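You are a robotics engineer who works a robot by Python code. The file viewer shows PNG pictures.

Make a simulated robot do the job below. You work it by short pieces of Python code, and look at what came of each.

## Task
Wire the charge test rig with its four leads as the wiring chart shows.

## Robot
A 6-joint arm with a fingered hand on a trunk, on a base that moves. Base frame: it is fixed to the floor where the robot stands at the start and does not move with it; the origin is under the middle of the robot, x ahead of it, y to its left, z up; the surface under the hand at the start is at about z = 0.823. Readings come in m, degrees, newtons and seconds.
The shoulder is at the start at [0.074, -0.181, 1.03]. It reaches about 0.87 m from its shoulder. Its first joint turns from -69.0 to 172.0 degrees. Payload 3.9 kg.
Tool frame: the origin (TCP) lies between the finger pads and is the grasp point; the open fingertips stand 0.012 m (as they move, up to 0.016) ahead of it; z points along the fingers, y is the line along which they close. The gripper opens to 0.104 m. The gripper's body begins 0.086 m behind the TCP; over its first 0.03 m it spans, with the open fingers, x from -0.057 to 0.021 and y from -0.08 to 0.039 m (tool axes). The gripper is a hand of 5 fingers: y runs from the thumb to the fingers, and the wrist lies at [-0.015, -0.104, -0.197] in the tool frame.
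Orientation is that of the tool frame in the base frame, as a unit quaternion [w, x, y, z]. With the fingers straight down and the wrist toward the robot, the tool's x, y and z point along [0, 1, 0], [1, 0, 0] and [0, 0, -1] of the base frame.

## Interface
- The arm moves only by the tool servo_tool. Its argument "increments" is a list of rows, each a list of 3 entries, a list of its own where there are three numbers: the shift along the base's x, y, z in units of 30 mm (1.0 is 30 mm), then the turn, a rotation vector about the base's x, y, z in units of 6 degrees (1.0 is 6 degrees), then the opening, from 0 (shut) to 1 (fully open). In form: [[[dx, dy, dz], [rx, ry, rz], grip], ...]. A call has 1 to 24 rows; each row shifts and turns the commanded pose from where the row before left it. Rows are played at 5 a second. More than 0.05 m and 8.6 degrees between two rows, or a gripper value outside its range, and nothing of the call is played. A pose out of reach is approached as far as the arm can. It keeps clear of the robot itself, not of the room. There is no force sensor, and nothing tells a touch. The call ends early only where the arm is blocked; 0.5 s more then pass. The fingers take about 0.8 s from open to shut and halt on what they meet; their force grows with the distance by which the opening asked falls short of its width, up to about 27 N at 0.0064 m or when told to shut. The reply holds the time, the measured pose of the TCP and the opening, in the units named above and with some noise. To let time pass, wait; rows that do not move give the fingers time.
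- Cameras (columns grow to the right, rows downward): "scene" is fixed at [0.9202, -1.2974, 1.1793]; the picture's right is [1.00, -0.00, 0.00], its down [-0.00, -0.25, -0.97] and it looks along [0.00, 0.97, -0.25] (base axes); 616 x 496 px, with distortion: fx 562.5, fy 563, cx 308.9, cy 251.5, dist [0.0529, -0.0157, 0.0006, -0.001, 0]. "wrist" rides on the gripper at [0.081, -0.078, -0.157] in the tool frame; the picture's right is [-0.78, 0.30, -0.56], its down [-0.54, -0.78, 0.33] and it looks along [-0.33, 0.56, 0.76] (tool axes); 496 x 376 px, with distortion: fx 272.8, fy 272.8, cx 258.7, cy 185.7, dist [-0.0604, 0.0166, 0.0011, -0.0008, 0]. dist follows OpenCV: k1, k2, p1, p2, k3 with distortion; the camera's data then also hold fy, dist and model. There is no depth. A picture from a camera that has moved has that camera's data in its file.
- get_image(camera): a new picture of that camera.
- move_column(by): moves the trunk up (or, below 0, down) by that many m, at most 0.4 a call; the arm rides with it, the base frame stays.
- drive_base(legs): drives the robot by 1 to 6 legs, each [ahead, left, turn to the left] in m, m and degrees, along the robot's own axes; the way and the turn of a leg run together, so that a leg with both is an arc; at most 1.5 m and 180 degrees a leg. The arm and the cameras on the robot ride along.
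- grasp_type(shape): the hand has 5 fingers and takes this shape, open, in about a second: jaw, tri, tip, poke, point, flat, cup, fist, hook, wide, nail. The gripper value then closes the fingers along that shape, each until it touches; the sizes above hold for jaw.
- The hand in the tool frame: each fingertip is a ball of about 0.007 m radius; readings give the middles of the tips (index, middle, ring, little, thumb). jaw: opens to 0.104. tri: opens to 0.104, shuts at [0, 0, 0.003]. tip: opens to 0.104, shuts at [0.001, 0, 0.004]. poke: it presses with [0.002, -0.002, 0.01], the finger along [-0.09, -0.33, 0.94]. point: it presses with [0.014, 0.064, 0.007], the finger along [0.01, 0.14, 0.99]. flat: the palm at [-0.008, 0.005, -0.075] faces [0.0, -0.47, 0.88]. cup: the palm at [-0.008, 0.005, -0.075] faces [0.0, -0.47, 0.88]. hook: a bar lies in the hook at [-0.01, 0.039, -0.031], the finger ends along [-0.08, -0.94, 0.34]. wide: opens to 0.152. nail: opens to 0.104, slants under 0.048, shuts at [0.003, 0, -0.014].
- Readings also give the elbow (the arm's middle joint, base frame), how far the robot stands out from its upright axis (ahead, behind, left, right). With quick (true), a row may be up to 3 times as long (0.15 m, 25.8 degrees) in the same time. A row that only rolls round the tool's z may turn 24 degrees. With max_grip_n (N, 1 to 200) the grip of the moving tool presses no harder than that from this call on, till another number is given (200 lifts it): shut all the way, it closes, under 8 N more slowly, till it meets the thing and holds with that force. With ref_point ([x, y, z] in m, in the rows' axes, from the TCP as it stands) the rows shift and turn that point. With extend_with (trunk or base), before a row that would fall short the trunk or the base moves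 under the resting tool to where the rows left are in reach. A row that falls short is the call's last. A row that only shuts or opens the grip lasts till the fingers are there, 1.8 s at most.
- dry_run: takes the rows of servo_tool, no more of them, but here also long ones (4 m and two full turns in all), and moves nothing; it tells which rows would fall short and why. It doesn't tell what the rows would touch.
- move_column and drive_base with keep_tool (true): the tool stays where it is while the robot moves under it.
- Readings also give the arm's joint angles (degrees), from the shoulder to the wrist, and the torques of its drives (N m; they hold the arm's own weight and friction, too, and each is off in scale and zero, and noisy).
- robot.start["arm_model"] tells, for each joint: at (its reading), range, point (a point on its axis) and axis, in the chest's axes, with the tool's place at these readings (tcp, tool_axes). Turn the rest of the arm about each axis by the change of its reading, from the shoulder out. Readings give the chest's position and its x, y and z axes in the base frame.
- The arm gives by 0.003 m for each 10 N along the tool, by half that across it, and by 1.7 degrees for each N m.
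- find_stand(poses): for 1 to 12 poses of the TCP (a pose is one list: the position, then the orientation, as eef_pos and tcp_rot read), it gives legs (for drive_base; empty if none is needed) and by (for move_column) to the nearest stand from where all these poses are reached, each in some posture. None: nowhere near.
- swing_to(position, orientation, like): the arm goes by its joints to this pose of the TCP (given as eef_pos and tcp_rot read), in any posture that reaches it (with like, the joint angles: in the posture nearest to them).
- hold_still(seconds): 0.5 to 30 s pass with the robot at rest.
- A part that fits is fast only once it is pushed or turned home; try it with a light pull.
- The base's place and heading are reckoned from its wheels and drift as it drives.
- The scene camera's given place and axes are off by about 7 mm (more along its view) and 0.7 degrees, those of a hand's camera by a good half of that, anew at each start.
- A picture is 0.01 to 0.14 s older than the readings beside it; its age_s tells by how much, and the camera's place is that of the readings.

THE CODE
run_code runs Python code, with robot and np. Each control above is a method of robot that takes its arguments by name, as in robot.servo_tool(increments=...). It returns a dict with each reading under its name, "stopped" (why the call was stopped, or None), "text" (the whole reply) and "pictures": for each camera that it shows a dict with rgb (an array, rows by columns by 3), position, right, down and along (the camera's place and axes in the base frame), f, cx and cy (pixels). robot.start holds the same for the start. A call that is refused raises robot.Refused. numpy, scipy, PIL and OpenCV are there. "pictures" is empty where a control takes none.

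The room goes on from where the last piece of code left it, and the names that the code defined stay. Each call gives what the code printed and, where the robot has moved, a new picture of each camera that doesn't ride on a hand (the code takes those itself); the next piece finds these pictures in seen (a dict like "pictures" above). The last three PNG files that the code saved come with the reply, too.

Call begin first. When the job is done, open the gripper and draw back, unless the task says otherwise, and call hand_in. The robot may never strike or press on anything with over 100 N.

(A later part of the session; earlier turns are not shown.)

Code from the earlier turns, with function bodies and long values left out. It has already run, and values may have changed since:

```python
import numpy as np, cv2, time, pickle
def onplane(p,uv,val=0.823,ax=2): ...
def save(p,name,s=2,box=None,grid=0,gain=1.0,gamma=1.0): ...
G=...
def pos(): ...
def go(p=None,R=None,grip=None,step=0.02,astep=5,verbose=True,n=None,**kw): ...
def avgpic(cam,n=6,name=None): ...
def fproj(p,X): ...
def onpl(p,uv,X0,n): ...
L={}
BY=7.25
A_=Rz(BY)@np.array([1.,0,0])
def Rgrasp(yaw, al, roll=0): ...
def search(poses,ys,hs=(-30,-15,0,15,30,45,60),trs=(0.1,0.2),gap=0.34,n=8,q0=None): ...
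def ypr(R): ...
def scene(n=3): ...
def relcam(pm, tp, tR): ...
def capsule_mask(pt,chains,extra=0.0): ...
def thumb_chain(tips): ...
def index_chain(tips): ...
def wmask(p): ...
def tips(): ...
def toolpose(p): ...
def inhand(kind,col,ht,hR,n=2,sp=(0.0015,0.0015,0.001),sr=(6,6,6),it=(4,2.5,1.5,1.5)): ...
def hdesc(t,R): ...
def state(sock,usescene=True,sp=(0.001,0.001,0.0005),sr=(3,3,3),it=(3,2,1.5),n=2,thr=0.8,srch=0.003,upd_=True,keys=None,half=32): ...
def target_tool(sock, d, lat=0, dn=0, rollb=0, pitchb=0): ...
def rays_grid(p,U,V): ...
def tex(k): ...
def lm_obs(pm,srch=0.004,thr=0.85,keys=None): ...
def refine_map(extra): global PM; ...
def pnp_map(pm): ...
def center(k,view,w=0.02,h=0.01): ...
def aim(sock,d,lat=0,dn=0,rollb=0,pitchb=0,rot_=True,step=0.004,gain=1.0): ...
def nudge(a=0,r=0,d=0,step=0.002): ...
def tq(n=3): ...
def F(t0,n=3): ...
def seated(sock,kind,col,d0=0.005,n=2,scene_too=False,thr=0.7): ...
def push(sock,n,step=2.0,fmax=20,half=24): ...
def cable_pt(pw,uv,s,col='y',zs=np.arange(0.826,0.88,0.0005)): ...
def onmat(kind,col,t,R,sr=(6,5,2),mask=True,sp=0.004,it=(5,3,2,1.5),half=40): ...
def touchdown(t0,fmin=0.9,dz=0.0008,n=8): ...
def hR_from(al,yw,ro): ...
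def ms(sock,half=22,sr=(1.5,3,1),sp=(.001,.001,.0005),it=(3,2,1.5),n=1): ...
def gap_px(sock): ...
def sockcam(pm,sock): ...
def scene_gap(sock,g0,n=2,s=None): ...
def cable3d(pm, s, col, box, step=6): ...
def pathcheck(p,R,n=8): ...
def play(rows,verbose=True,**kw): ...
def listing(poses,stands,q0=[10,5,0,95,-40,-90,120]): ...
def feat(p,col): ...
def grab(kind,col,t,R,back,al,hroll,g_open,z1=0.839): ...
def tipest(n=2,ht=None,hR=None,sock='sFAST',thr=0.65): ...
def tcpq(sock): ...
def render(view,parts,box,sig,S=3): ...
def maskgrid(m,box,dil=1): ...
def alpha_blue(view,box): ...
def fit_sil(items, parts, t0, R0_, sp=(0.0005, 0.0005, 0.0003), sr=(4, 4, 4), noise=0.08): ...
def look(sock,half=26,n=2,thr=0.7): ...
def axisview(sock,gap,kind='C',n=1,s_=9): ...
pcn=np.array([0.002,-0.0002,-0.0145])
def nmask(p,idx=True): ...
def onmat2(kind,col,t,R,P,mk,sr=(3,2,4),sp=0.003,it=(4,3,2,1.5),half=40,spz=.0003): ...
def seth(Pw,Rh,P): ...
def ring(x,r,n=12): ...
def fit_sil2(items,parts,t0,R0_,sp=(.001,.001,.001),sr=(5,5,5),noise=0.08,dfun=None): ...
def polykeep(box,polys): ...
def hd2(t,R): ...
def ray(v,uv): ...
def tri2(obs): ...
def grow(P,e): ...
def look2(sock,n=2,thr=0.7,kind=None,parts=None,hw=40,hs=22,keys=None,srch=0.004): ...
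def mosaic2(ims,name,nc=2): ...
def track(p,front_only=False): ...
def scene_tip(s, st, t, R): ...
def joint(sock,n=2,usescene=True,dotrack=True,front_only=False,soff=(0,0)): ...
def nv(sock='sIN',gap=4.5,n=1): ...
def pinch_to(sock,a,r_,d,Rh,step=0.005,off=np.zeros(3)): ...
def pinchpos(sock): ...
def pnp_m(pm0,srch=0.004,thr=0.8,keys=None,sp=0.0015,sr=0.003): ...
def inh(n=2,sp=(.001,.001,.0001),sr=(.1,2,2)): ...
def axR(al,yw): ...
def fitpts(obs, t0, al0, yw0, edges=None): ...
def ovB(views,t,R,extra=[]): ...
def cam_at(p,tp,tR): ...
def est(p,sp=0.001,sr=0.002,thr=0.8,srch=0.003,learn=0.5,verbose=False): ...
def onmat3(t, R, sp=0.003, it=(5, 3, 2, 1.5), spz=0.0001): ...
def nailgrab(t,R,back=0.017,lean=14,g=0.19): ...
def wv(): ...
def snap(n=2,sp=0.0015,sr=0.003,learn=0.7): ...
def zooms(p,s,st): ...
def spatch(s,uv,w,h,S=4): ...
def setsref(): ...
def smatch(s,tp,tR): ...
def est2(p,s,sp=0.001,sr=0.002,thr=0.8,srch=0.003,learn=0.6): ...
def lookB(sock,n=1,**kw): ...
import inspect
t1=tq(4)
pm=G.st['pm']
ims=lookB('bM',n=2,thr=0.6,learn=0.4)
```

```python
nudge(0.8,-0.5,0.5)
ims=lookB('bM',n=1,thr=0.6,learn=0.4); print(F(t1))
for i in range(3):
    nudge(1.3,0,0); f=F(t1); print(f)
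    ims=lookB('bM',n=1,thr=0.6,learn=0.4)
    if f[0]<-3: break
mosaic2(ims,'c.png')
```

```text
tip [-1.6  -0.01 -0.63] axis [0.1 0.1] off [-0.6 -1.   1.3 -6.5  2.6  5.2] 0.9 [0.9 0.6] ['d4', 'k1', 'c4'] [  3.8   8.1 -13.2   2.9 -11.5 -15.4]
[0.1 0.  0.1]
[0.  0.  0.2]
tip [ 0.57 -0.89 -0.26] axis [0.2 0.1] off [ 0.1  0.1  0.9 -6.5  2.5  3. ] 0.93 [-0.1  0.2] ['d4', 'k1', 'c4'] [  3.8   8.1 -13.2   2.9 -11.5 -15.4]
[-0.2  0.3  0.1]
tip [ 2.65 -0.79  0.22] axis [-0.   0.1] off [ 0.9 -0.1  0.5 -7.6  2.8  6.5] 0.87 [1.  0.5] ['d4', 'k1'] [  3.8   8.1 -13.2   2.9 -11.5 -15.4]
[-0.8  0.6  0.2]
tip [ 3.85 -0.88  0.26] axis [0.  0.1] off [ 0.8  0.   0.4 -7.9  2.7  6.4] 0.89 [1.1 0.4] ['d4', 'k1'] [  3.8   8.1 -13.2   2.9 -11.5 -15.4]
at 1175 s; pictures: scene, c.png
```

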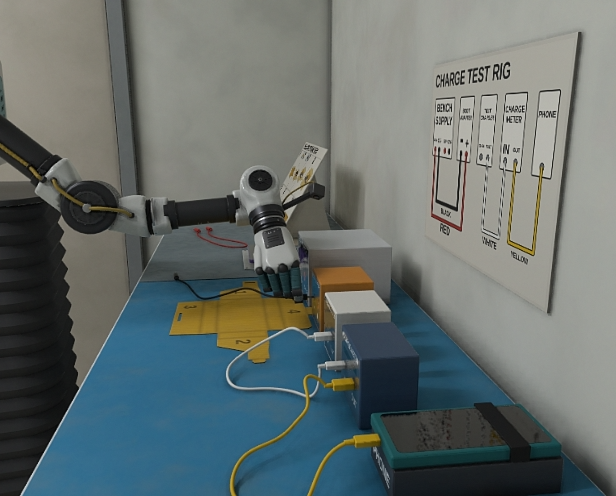

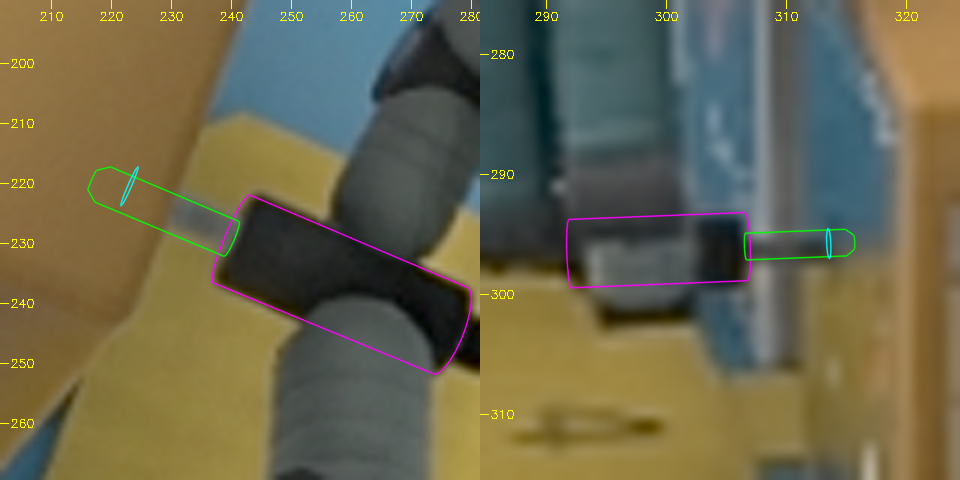

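```python
go(grip=0,max_grip_n=20,n=2,verbose=False)
for i in range(4):
    nudge(1.5,0.1,0); f=F(t1); print(f)
    ims=lookB('bM',n=1,thr=0.6,learn=0.5)
    if f[0]<-6: break
mosaic2(ims,'c.png')
```

```text
[-2.7  1.   0. ]
tip [ 5.29 -0.39  0.88] axis [0.  0.2] off [ 0.8 -0.4 -0.1 -8.5  3.7  5.6] 0.88 [-1.7  0.5] ['d4', 'k1'] [  3.8   8.1 -13.2   1.4 -10.6 -15. ]
[-3.4  0.8  0.4]
tip [ 5.93 -0.37  0.52] axis [0.  0.2] off [-0.  -0.4  0.2 -9.2  3.3  5.9] 0.88 [1.  0.6] ['d4', 'k1'] [  3.8   8.1 -13.2   1.4 -10.6 -15. ]
[-2.4 -0.6  0.3]
tip [ 8.27 -0.78  0.34] axis [-0.1  0.1] off [ 0.7  0.1  0.4 -8.1  2.7  8.3] 0.88 [ 1.6 -0.2] ['d4', 'k1'] [  3.3   7.8 -13.8   1.4 -10.6 -15. ]
[-2.9 -0.9  0.1]
tip [ 9.08 -0.7   0.43] axis [-0.1  0.1] off [ 0.1  0.1  0.3 -8.3  2.7  8.6] 0.86 [ 1.4 -0. ] ['d4', 'k1'] [  3.3   7.8 -13.8   1.4 -10.6 -15. ]
at 1184 s; pictures: scene, c.png
```

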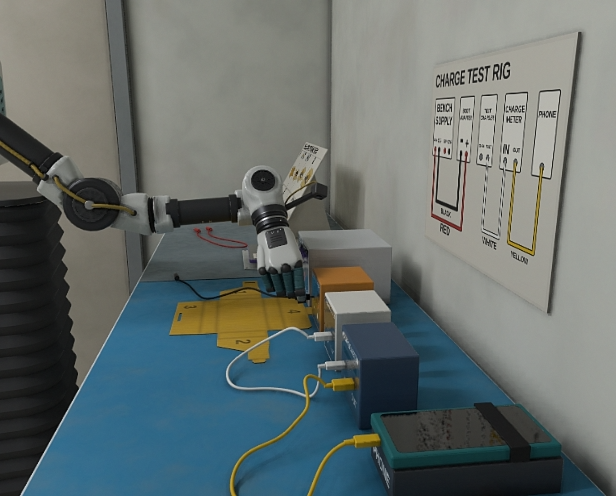

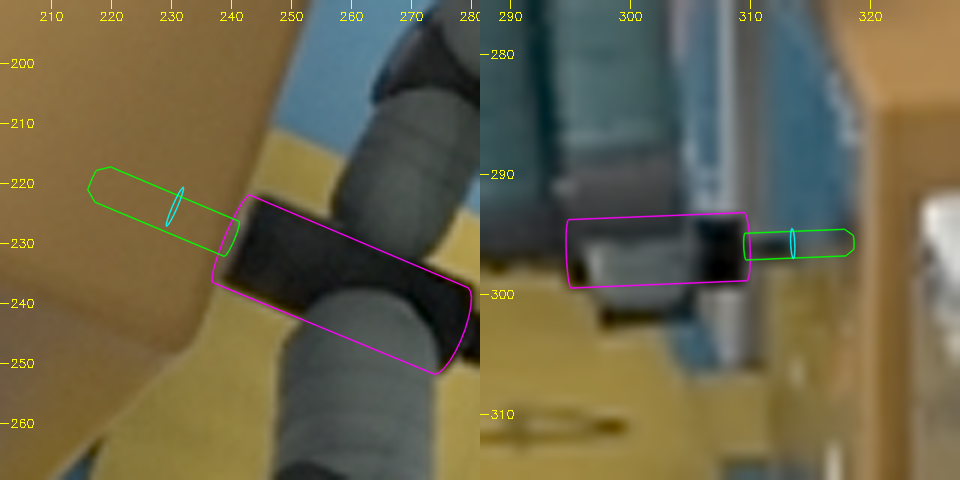

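```python
for i in range(5):
    nudge(1.5,0.,0); f=F(t1); print(f)
    ims=lookB('bM',n=1,thr=0.6,learn=0.5)
    if f[0]<-8: break
mosaic2(ims,'c.png'); zooms(G.st['p'],G.st['s'],G.st['st'])
```

```text
[-3.8 -1.1 -0.1]
tip [10.1  -0.64  0.74] axis [-0.1  0.1] off [-0.4 -0.1 -0.  -8.6  2.5  8.8] 0.84 [1.9 0.1] ['d4', 'k1'] [  3.7   7.9 -14.6   3.5 -11.5 -15.3]
[-5.3 -1.5 -0.4]
tip [10.87 -0.53  1.  ] axis [-0.1  0.1] off [-1.1 -0.3 -0.3 -9.1  2.3  8.8] 0.84 [2.3 0.3] ['d4', 'k1'] [  3.7   7.9 -14.6   3.5 -11.5 -15.3]
[-7.4 -0.7 -0.6]
tip [11.69 -0.68  1.34] axis [-0.1  0.1] off [-1.8 -0.2 -0.7 -9.1  2.   7.6] 0.82 [2.1 0.1] ['d4', 'k1'] [  3.7   7.9 -14.6   3.5 -11.5 -15.3]
[-9.5 -1.9 -0.2]
tip [12.67 -0.13  0.94] axis [-0.1  0.1] off [-2.3 -0.8 -0.2 -9.   2.4  7.8] 0.79 [0.  0.1] ['d4', 'k1'] [  3.7   7.9 -14.6   3.5 -11.5 -15.3]
scene box [np.int64(283), np.int64(285), np.int64(329), np.int64(309)]
at 1192 s; pictures: scene, c.png, a.png, b.png
```

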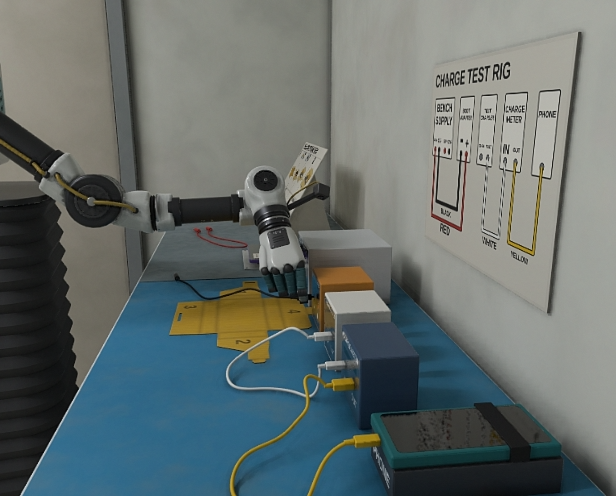

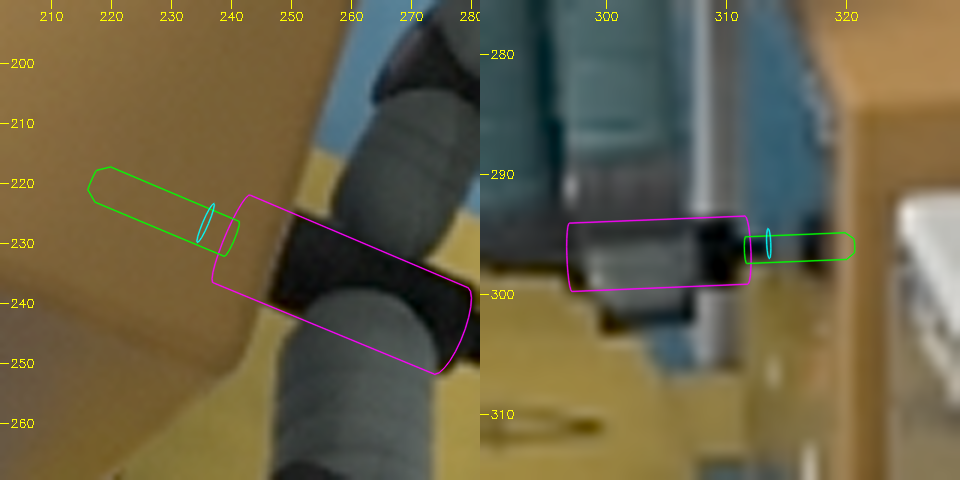

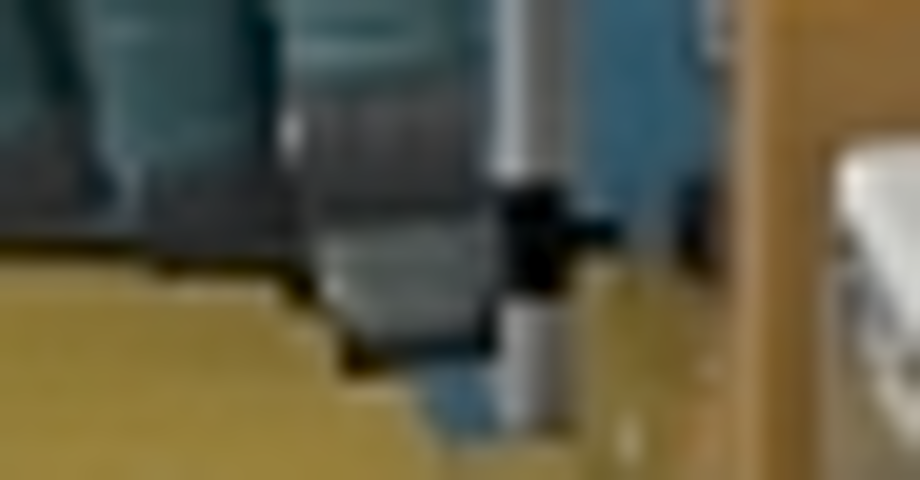

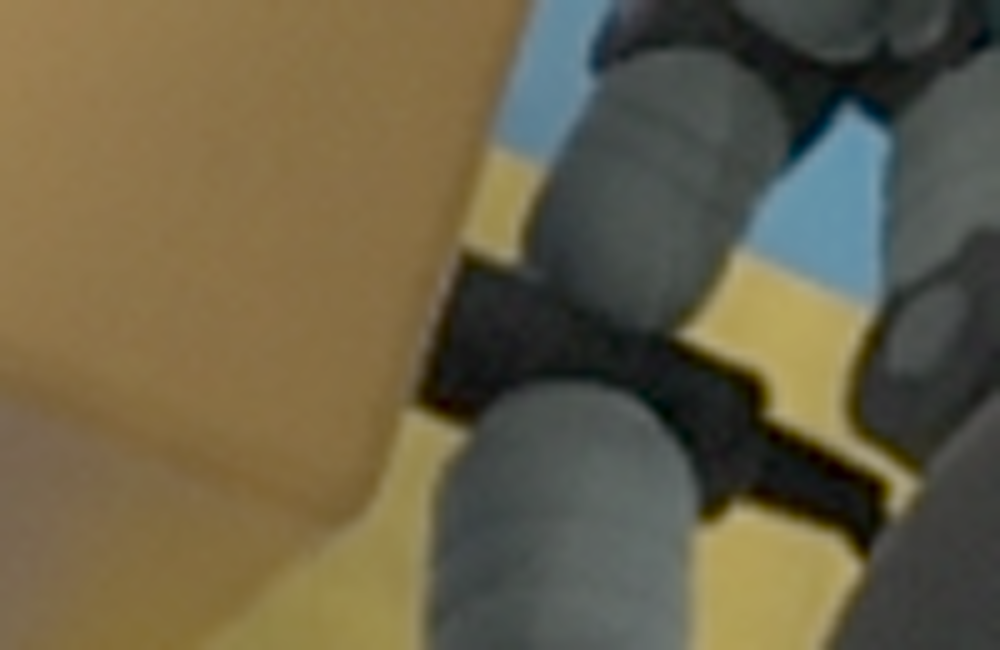

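```python
go(grip=0,max_grip_n=25,n=2,verbose=False)
for i in range(2):
    nudge(1.5,-0.2,-0.2); f=F(t1); print(f)
    ims=lookB('bM',n=1,thr=0.6,learn=0.7)
    if f[0]<-14: break
mosaic2(ims,'c.png'); zooms(G.st['p'],G.st['s'],G.st['st'])
```

```text
[-10.1  -1.2   0.2]
tip [13.48 -0.17  0.76] axis [-0.   0.1] off [-2.9 -1.  -0.3 -9.4  1.8  7.1] 0.83 [1.9 0.2] ['d4', 'k1'] [  3.7   7.9 -14.6   1.8 -10.5 -15.1]
[-8.3 -0.9  0. ]
tip [15.56 -0.28  0.81] axis [-0.1  0.1] off [ -2.3  -1.1  -0.5 -10.    1.6   7.4] 0.83 [1.3 0.3] ['d4', 'k1'] [  3.7   7.9 -14.6   1.8 -10.5 -15.1]
scene box [np.int64(285), np.int64(285), np.int64(331), np.int64(309)]
at 1196 s; pictures: scene, c.png, a.png, b.png
```

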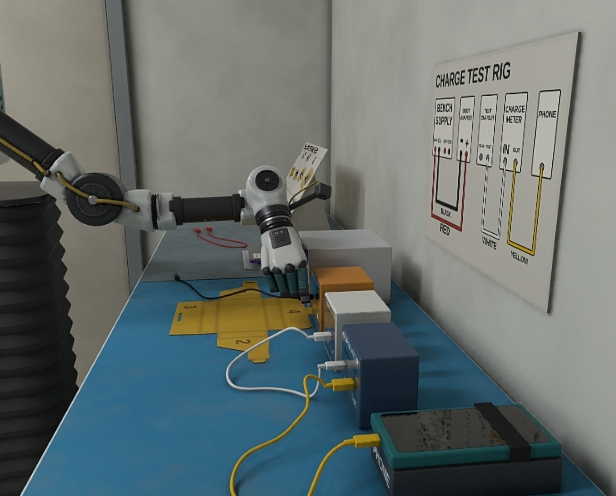

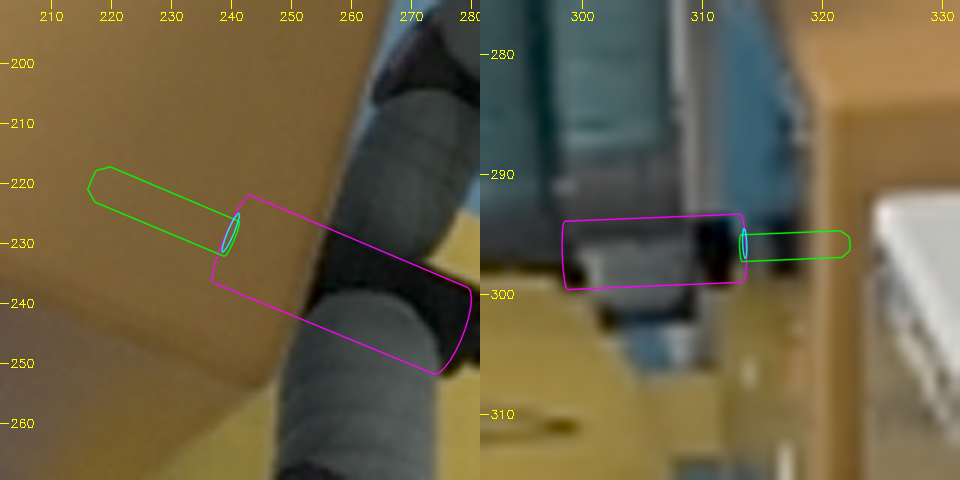

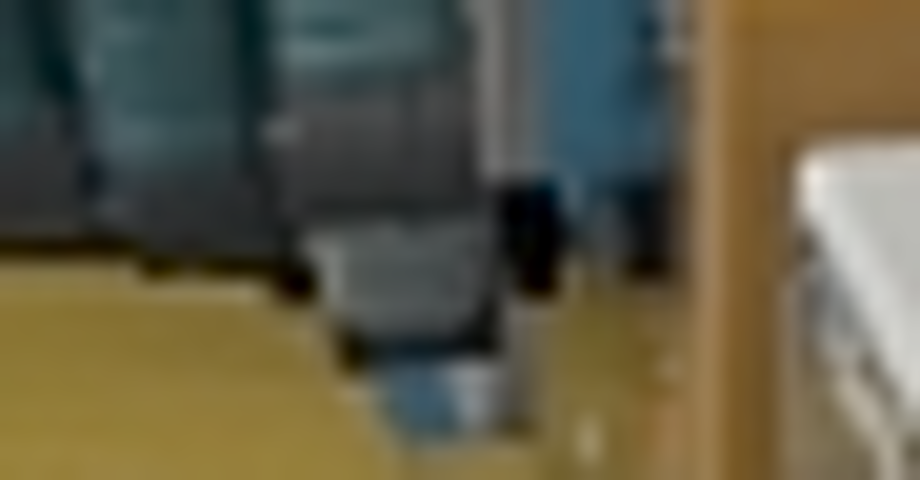

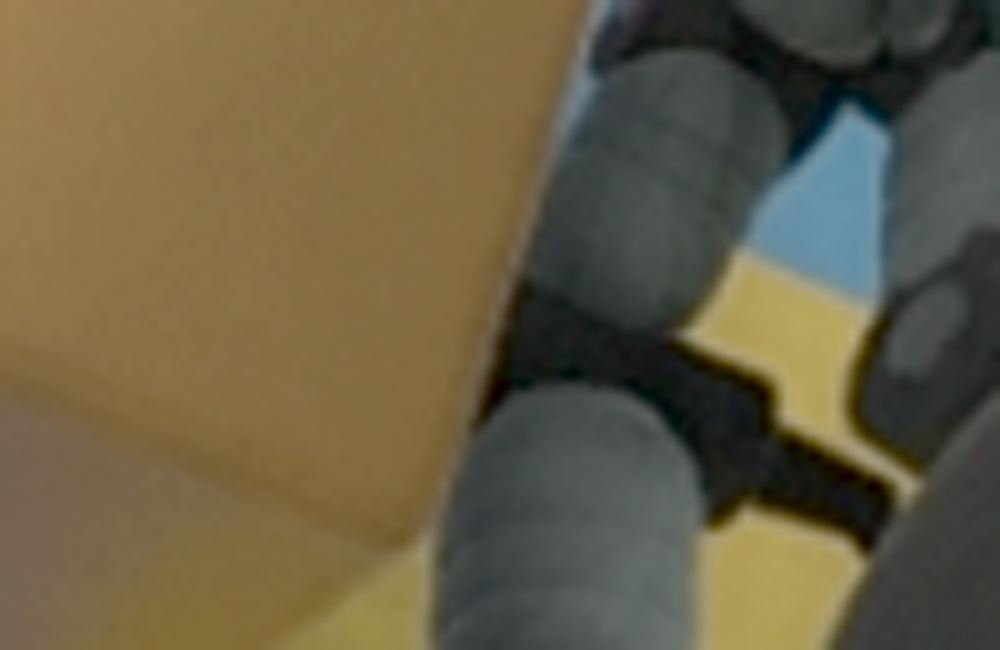

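```python
for i in range(4):
    nudge(1.5,0.0,-0.1); f=F(t1); print(f)
    ims=lookB('bM',n=1,thr=0.6,learn=0.7)
    if f[0]<-13: break
mosaic2(ims,'c.png'); zooms(G.st['p'],G.st['s'],G.st['st'])
```

```text
[-8.6 -0.8  0.1]
tip [17.03 -0.36  0.7 ] axis [-0.1  0.1] off [ -2.4  -1.   -0.5 -10.2   1.3   7.5] 0.81 [1.1 0.2] ['d4', 'k1'] [  3.7   7.9 -14.6   1.8 -10.5 -15.1]
[-12.1  -0.8  -0.3]
tip [17.82 -0.38  0.94] axis [-0.  0.] off [ -3.1  -1.   -0.9 -10.4   0.9   7.1] 0.81 [1.7 0.1] ['d4', 'k1'] [  3.7   7.9 -14.6   1.8 -10.5 -15.1]
[-13.6  -1.6  -0.3]
tip [18.06 -0.24  1.05] axis [-0.1  0. ] off [ -4.3  -1.4  -1.1 -11.    0.8   7.6] 0.82 [1.8 0.3] ['d4', 'k1'] [  3.7   7.9 -14.6   1.8 -10.5 -15.1]
scene box [np.int64(286), np.int64(285), np.int64(332), np.int64(309)]
at 1202 s; pictures: scene, c.png, a.png, b.png
```

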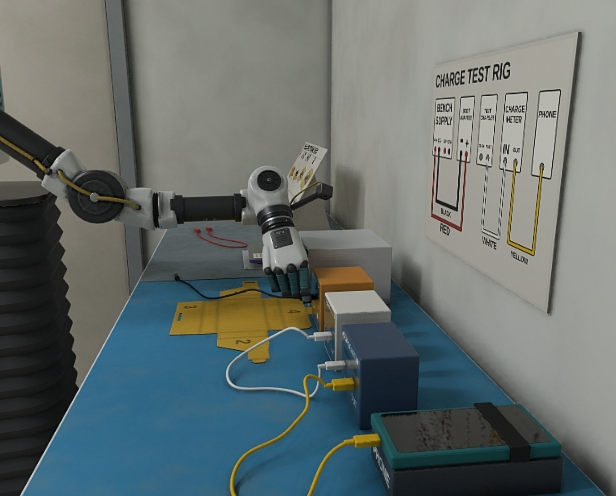

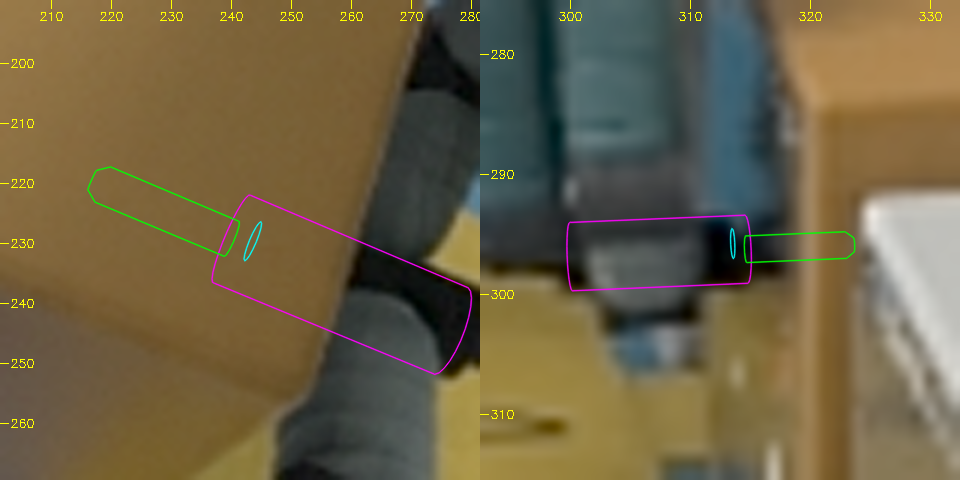

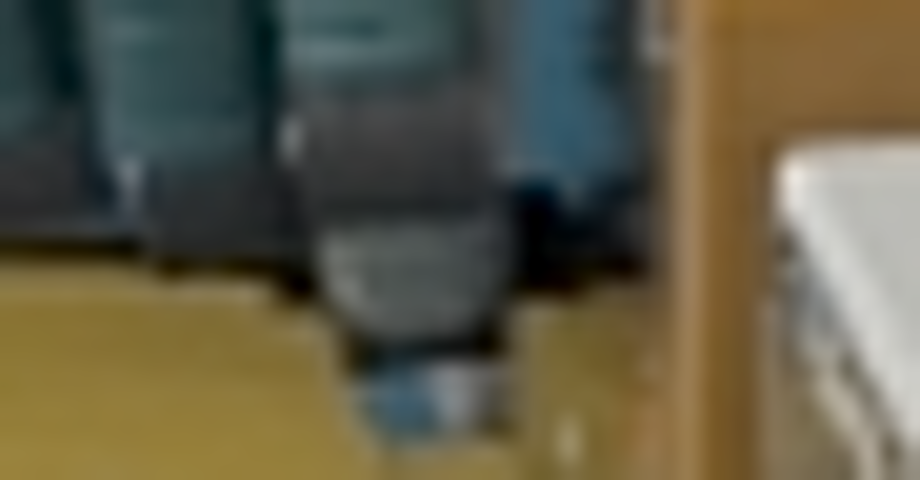

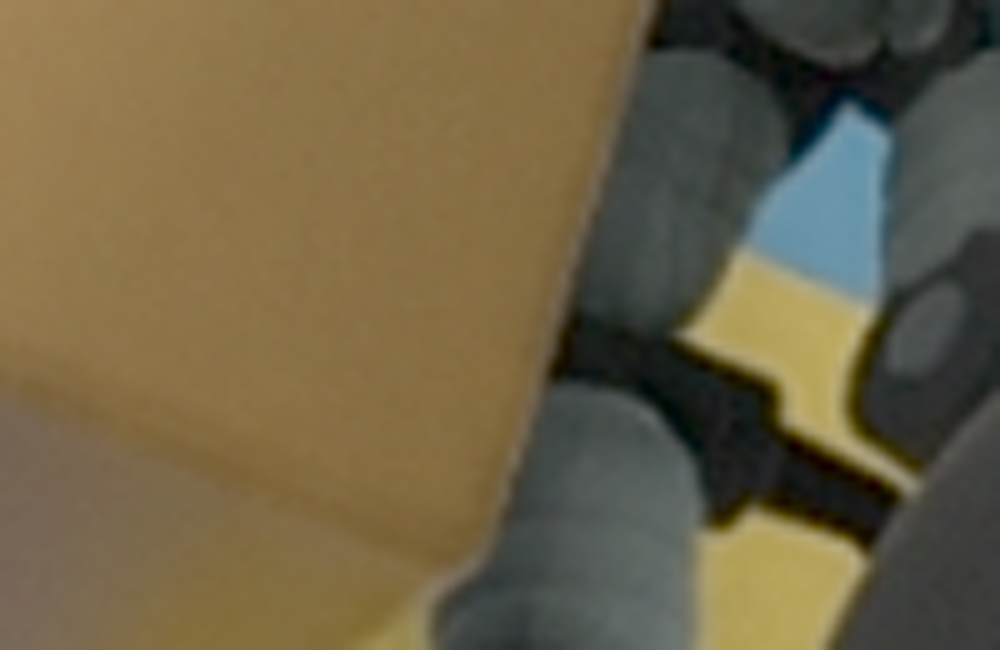

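```python
nudge(1.3,0,0); print(F(t1)); ims=lookB('bM',n=1,thr=0.6,learn=0.7)
for i in range(9):
    nudge(-1.5,0.1,0.1); f=F(t1); print(f)
    if i>=4: ims=lookB('bM',n=1,thr=0.6,learn=0.8)
    else: G.off[:3]+=A_*0.001
    if f[0]>2.2: break
mosaic2(ims,'c.png'); zooms(G.st['p'],G.st['s'],G.st['st'])
```

```text
[-16.6  -2.4   0.3]
tip [18.19 -0.19  0.98] axis [-0.1  0. ] off [ -5.5  -1.6  -1.  -11.2   0.5   7.4] 0.81 [1.6 0.2] ['d4', 'k1'] [  3.7   7.9 -14.6   1.8 -10.5 -15.1]
[-12.    0.5  -0.1]
[-9.9 -0.4  0.2]
[-7.7  0.1  0.5]
[-3.4 -0.4  1.4]
[-0.2 -1.5  2.7]
tip [16.65 -0.24  0.76] axis [-0.2  0. ] off [  0.4  -0.3  -0.3 -11.2   0.2   9.7] 0.81 [1.3 0.1] ['d4', 'k1'] [  4.6   6.5 -14.7   4.3 -11.9 -14.9]
[ 3.3 -1.4  3.4]
tip [15.85 -0.26  0.61] axis [-0.2 -0. ] off [  1.1  -0.2  -0.1 -11.5  -0.2  10.5] 0.82 [1.2 0.2] ['d4', 'k1'] [  4.6   6.5 -14.7   4.3 -11.9 -14.9]
scene box [np.int64(285), np.int64(285), np.int64(331), np.int64(309)]
at 1215 s; pictures: scene, c.png, a.png, b.png
```

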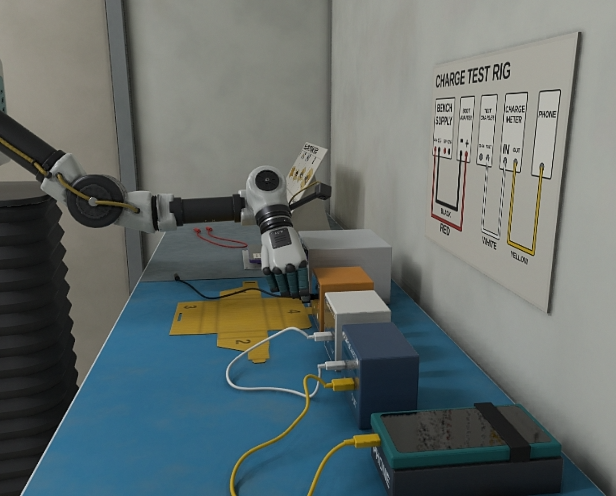

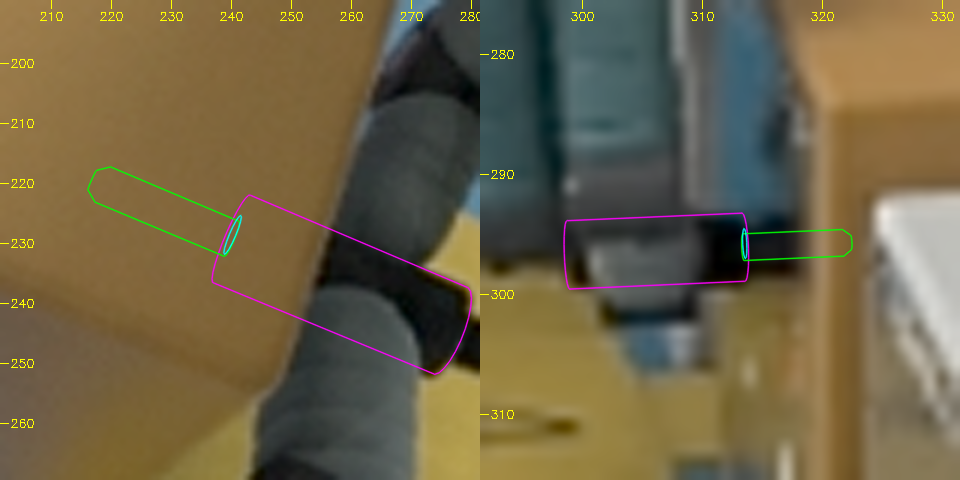

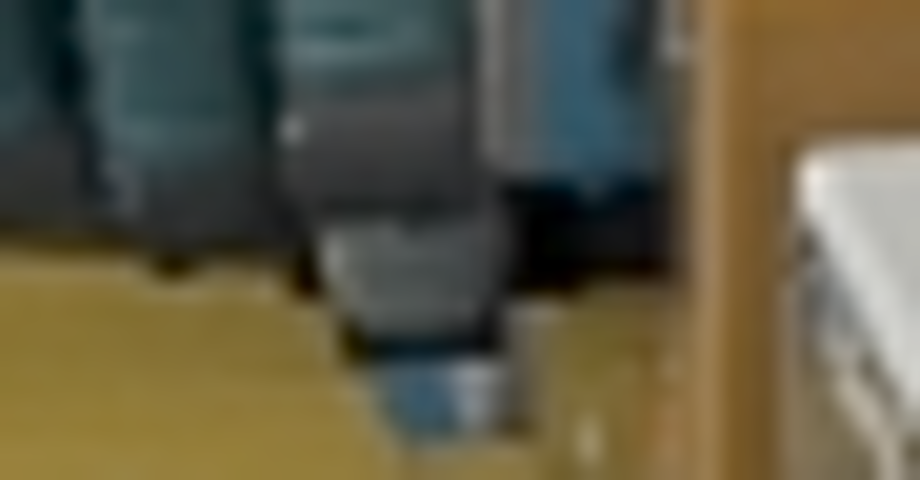

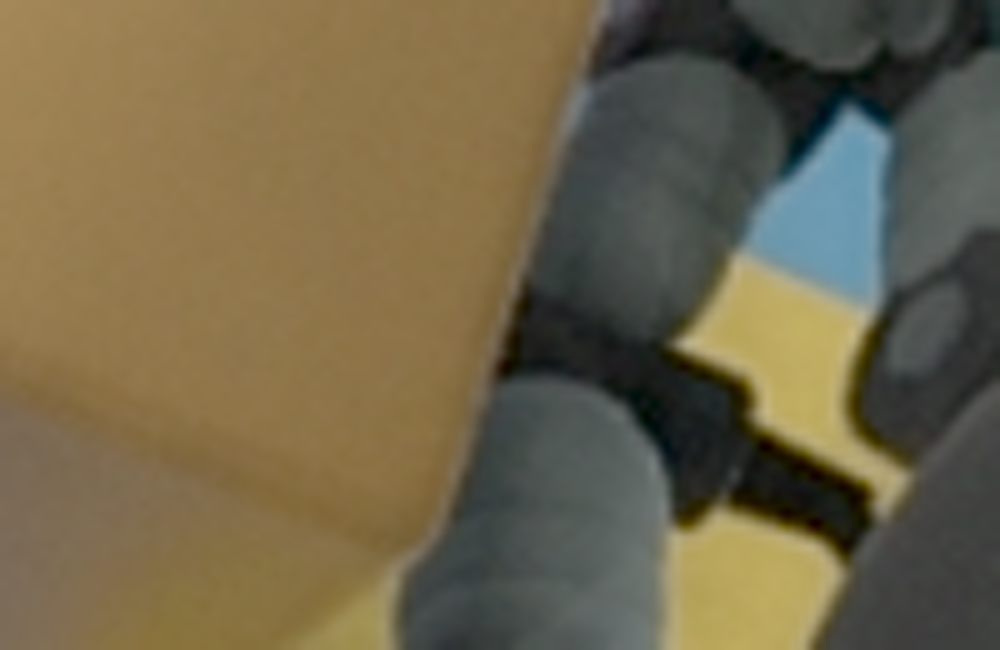

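```python
for i in range(4):
    nudge(2,-0.1,0.1); f=F(t1); print(f)
    if f[0]<-9: break
for i in range(5):
    nudge(-1.5,0,0); f=F(t1); print(f)
    if f[0]>-3: break
go(grip=0.2,n=5,verbose=False); print(F(t1), np.round(np.array(G.r['tips'] if 'tips' in G.r else 0)*1e3,1))
go(G.cp+[0,0,0.025]-G.T[0]@A_*0.003,step=0.005,verbose=False)
go(G.cp+[0,0,0.03]-G.T[0]@A_*0.04,step=0.012,verbose=False)
p=avgpic('wrist',2); s=scene(3)
save(p,'a.png',2); save(s,'b.png',16,[275,280,335,315],gamma=.7)
```

```text
[-3.2 -0.8  1.8]
[-6.6 -1.5  0.8]
[-10.5  -0.8  -0.5]
[-7.1 -1.2  0.8]
[-4.3 -0.7  1.4]
[0.5 1.4 2.7]
[0.3 0.7 0.6] 0.0
at 1234 s; pictures: scene, a.png, b.png
```

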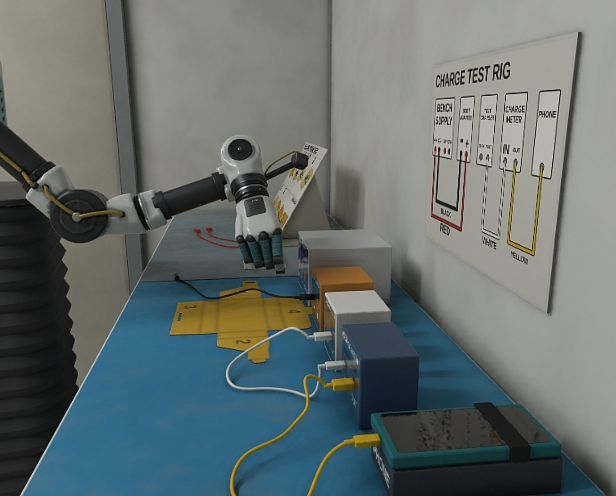

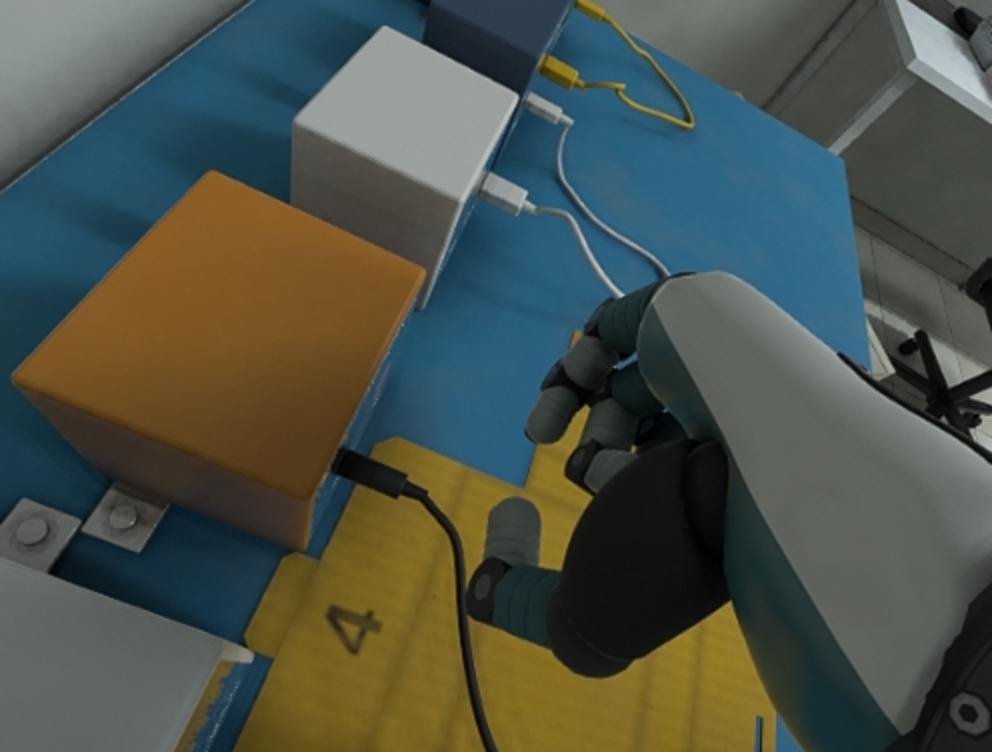

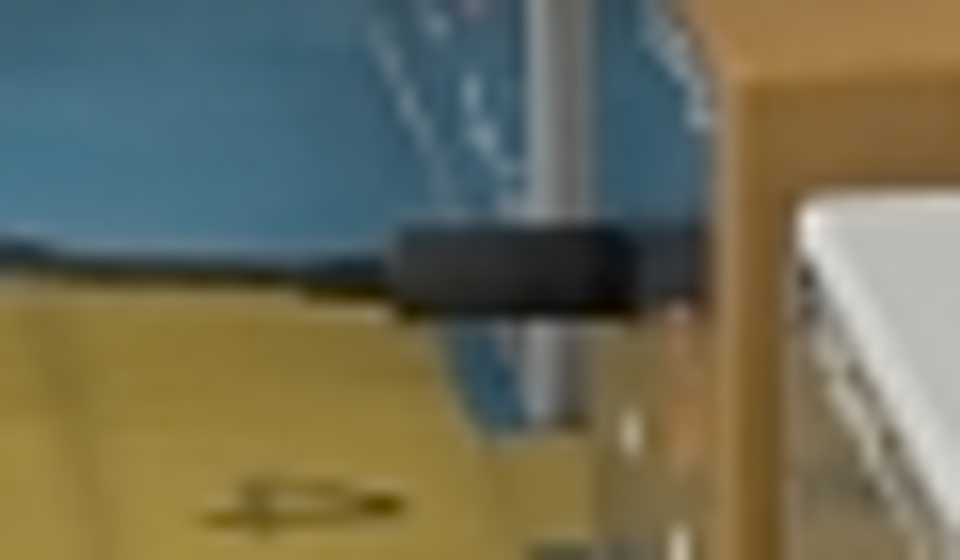

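```python
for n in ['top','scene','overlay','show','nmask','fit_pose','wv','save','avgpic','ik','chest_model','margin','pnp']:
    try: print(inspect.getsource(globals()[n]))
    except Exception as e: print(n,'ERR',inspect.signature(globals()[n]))
save(s,'a.png',10,[160,262,260,312],gamma=.7)
print(G.r['joint angles'],G.cp,ypr(G.cR))
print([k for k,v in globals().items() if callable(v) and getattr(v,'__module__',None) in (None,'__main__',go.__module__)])
```

```text
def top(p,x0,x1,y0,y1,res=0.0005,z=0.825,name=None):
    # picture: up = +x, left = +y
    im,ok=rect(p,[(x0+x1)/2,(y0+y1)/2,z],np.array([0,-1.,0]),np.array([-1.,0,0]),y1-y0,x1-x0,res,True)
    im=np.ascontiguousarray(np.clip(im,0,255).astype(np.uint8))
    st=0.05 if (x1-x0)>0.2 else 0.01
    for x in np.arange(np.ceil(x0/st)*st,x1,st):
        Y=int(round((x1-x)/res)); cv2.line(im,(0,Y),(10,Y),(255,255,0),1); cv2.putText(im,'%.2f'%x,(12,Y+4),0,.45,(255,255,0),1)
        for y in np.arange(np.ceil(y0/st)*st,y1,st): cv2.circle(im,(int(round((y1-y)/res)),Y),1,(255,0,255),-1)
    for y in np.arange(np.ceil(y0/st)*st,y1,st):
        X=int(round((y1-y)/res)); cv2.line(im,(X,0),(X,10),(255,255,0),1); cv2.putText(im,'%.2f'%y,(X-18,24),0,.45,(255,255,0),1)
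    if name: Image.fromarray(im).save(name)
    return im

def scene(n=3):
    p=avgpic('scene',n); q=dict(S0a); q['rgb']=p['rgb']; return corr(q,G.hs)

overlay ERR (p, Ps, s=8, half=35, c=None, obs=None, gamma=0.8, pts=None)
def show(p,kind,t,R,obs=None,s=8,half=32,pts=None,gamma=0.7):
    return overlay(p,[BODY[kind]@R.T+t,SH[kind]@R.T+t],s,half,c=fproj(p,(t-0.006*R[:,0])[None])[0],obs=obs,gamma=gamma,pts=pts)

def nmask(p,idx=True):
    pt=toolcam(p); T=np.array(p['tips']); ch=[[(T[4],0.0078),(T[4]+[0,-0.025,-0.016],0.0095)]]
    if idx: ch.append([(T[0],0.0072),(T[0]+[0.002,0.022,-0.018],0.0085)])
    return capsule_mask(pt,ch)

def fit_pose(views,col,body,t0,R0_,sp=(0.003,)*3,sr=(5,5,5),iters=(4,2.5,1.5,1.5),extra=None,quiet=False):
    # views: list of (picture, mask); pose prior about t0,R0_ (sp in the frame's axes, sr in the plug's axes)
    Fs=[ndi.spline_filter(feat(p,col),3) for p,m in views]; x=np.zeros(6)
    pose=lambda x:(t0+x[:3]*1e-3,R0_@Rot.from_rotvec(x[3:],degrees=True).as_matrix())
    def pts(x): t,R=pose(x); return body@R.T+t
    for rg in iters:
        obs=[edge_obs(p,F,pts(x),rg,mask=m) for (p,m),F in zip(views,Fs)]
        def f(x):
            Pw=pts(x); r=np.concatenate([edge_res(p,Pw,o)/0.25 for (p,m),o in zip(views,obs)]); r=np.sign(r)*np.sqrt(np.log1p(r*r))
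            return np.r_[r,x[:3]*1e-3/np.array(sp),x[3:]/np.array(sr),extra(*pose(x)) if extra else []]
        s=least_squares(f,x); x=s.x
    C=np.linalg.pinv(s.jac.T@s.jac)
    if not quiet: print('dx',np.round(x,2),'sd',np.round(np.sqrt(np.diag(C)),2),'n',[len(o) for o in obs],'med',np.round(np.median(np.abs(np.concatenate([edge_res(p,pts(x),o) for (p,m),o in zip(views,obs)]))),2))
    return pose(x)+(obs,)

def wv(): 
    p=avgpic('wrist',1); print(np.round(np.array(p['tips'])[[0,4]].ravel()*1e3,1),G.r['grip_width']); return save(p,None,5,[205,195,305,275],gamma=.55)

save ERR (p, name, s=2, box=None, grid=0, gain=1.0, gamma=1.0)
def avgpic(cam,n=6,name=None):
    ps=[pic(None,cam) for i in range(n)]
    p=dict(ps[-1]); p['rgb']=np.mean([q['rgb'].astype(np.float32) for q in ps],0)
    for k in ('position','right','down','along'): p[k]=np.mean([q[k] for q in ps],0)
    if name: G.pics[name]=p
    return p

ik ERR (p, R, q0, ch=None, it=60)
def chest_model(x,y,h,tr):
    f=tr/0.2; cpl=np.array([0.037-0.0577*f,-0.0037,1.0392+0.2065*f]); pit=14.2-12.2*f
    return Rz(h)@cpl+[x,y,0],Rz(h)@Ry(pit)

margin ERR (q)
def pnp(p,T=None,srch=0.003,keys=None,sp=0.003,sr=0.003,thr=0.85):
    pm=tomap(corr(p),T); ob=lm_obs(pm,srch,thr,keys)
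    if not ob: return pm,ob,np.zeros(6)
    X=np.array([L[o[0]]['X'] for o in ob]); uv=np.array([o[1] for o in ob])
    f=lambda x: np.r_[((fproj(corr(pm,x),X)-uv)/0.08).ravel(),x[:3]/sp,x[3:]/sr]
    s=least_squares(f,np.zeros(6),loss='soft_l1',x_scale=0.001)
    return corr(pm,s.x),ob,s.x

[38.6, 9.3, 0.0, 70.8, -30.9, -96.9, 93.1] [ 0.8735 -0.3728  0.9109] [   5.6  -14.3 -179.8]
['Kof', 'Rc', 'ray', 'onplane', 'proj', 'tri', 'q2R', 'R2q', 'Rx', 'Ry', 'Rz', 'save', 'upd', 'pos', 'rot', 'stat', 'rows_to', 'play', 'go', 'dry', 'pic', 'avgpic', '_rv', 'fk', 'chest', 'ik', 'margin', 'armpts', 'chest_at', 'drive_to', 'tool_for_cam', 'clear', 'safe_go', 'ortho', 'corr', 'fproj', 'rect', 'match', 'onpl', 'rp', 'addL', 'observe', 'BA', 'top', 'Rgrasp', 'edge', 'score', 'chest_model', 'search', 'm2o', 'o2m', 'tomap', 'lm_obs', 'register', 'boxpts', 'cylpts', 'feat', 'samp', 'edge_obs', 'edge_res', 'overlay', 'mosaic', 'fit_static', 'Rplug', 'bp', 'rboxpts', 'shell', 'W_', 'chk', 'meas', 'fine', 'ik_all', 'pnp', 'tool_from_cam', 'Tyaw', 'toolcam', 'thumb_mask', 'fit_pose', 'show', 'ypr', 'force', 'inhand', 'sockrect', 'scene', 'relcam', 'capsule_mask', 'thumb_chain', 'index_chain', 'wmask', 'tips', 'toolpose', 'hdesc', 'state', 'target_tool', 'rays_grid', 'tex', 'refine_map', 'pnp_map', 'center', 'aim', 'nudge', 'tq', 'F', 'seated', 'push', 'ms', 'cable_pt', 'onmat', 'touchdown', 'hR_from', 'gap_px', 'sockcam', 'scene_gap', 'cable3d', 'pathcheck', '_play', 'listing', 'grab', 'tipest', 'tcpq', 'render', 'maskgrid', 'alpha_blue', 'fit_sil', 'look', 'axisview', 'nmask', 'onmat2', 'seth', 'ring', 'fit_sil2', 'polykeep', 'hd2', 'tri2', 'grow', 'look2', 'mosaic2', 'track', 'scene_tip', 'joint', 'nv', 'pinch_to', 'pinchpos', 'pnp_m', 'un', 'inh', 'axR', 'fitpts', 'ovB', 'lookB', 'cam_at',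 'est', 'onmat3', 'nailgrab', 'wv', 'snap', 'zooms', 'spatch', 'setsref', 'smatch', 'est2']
at 1234 s; pictures: a.png
```

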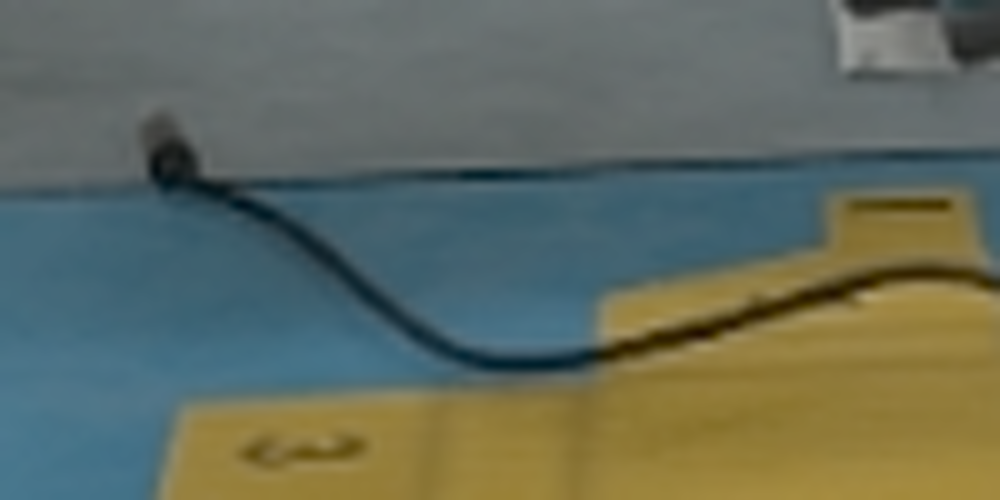

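```python
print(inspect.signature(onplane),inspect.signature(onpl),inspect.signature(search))
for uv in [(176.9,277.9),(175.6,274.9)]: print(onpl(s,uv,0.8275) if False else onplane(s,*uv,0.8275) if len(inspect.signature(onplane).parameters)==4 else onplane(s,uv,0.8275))
def tcp_for(sock,d,lean=14):
    Rh=Rgrasp(BY,lean,0); return L[sock]['X']+A_*(d-0.033)-Rh@pcn,Rh
for ya in (90,105,120):
    Rh=Rgrasp(ya,14,0); P=[(np.array([0.61,-0.02,0.8285])-Rh@pcn,Rh),(np.array([0.61,-0.02,0.87])-Rh@pcn,Rh)]
    print(ya); listing(P,[(-0.125,16),(-0.05,16),(0.08,16),(-0.125,35),(0,35)])
listing([tcp_for('s4M',-0.055),tcp_for('s4M',0.02)],[(-0.125,16),(-0.05,16),(0.0,16),(0.05,16),(0.08,16),(0,35)])
```

```text
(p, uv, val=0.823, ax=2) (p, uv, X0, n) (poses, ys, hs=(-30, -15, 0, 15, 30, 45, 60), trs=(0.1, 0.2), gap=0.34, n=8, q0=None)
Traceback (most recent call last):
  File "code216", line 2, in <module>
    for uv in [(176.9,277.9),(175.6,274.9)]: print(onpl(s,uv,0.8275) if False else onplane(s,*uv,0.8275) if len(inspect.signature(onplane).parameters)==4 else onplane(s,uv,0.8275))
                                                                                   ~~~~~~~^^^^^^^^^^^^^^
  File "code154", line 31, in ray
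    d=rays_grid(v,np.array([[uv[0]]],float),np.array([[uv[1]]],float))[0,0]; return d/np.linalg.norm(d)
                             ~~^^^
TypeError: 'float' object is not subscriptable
at 1234 s; pictures: none, as the robot has not moved
```

```python
def hit(p,uv,z):
    d=rays_grid(p,np.array([[uv[0]]],float),np.array([[uv[1]]],float))[0,0]; return p['position']+d*(z-p['position'][2])/d[2]
for uv in [(176.9,277.9),(175.6,274.9)]: print(hit(s,uv,0.8275))
def tcp_for(sock,d,lean=14):
    Rh=Rgrasp(BY,lean,0); return L[sock]['X']+A_*(d-0.033)-Rh@pcn,Rh
for ya in (90,105,120):
    Rh=Rgrasp(ya,14,0); P=[(np.array([0.61,-0.02,0.8285])-Rh@pcn,Rh),(np.array([0.61,-0.02,0.87])-Rh@pcn,Rh)]
    print(ya); listing(P,[(-0.125,16),(-0.05,16),(0.08,16),(-0.125,35),(0,35)])
listing([tcp_for('s4M',-0.055),tcp_for('s4M',0.02)],[(-0.125,16),(-0.05,16),(0.0,16),(0.05,16),(0.08,16),(0,35)])
```

```text
[ 0.6383 -0.1061  0.8275]
[ 0.6303 -0.0824  0.8275]
90
0.218 -0.125 16 None
0.208 -0.05 16 None
0.192 0.08 16 [[-12, -1, 0, 126, 1, -73, 20], [-9, -1, 0, 132, 1, -82, 20]]
0.218 -0.125 35 None
0.202 0 35 [[-22, -1, 0, 131, -12, -69, 39], [-20, -1, 0, 138, -11, -78, 37]]
105
0.218 -0.125 16 None
0.208 -0.05 16 None
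0.192 0.08 16 [[-11, 9, 0, 126, 17, -74, 12], [-9, 11, 0, 132, 18, -81, 15]]
0.218 -0.125 35 None
0.202 0 35 [[-24, 11, 0, 132, 4, -67, 33], [-23, 14, 0, 139, 5, -75, 35]]
120
0.218 -0.125 16 None
0.208 -0.05 16 None
0.192 0.08 16 [[-10, 17, 0, 125, 32, -75, 2], [-8, 21, 0, 130, 34, -80, 8]]
0.218 -0.125 35 [[-9, -16, 0, 124, -3, -76, 1], [-5, -19, 0, 129, -5, -84, 0]]
0.202 0 35 [[-25, 24, 0, 132, 19, -63, 26], [-26, 30, 0, 139, 21, -67, 34]]
0.218 -0.125 16 [[35, -13, 0, 63, -50, -94, 106], [53, -10, 0, 32, -45, -85, 116]]
0.208 -0.05 16 [[33, -5, 0, 69, -43, -93, 100], [49, -3, 0, 41, -41, -84, 108]]
0.202 0.0 16 [[32, 1, 0, 71, -37, -93, 98], [48, 2, 0, 43, -37, -83, 105]]
0.196 0.05 16 [[31, 8, 0, 72, -31, -92, 96], [47, 7, 0, 44, -33, -81, 102]]
0.192 0.08 16 [[31, 11, 0, 72, -28, -91, 96], [48, 10, 0, 43, -31, -79, 100]]
0.202 0 35 [[13, 27, 0, 91, -13, -106, 113], [28, 25, 0, 69, -17, -97, 109]]
at 1234 s; pictures: none, as the robot has not moved
```

```python
for ya in (95,110):
    Rh=Rgrasp(ya,14,0); P=[(np.array([0.635,-0.10,0.8285])-Rh@pcn,Rh),(np.array([0.635,-0.10,0.89])-Rh@pcn,Rh)]
    print(ya); listing(P,[(0.05,16),(0.08,16),(0.11,16),(0.08,22)])
tg=np.array([0.72,-0.33,0.97]); o=pathcheck(tg,G.cR)
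print(G.r.keys())
```

```text
95
0.196 0.05 16 [[-14, 20, 0, 124, 17, -68, 27], [-11, 26, 0, 133, 20, -77, 34]]
0.192 0.08 16 [[-17, 30, 0, 124, 22, -62, 33], [-17, 41, 0, 132, 26, -67, 44]]
0.188 0.11 16 [[-21, 40, 0, 122, 26, -55, 38], [-26, 59, 0, 130, 28, -52, 57]]
0.192 0.08 22 None
110
0.196 0.05 16 [[-13, 29, 0, 123, 33, -65, 16], [-12, 38, 0, 131, 37, -69, 26]]
0.192 0.08 16 [[-16, 38, 0, 122, 39, -58, 19], [-19, 53, 0, 130, 42, -56, 33]]
0.188 0.11 16 [[-20, 48, 0, 120, 44, -50, 22], [-31, 74, 0, 127, 41, -35, 48]]
0.192 0.08 22 None
min [  23.   -1.   76.  -45. -115.   79.    0.] max [ 36.   9. 110. -31. -99.  92.   9.]
dict_keys(['stopped', 'text', 'time_s', 'eef_pos', 'tcp_rot', 'grip_width', 'shape', 'fingertips', 'joint angles', 'joint torques', 'elbow', "joints allow a turn about the tool's z of", 'trunk travel left (down, up)', 'robot x, y, heading', 'stands out', 'chest position', 'chest axes', 'pictures'])
at 1234 s; pictures: none, as the robot has not moved
```

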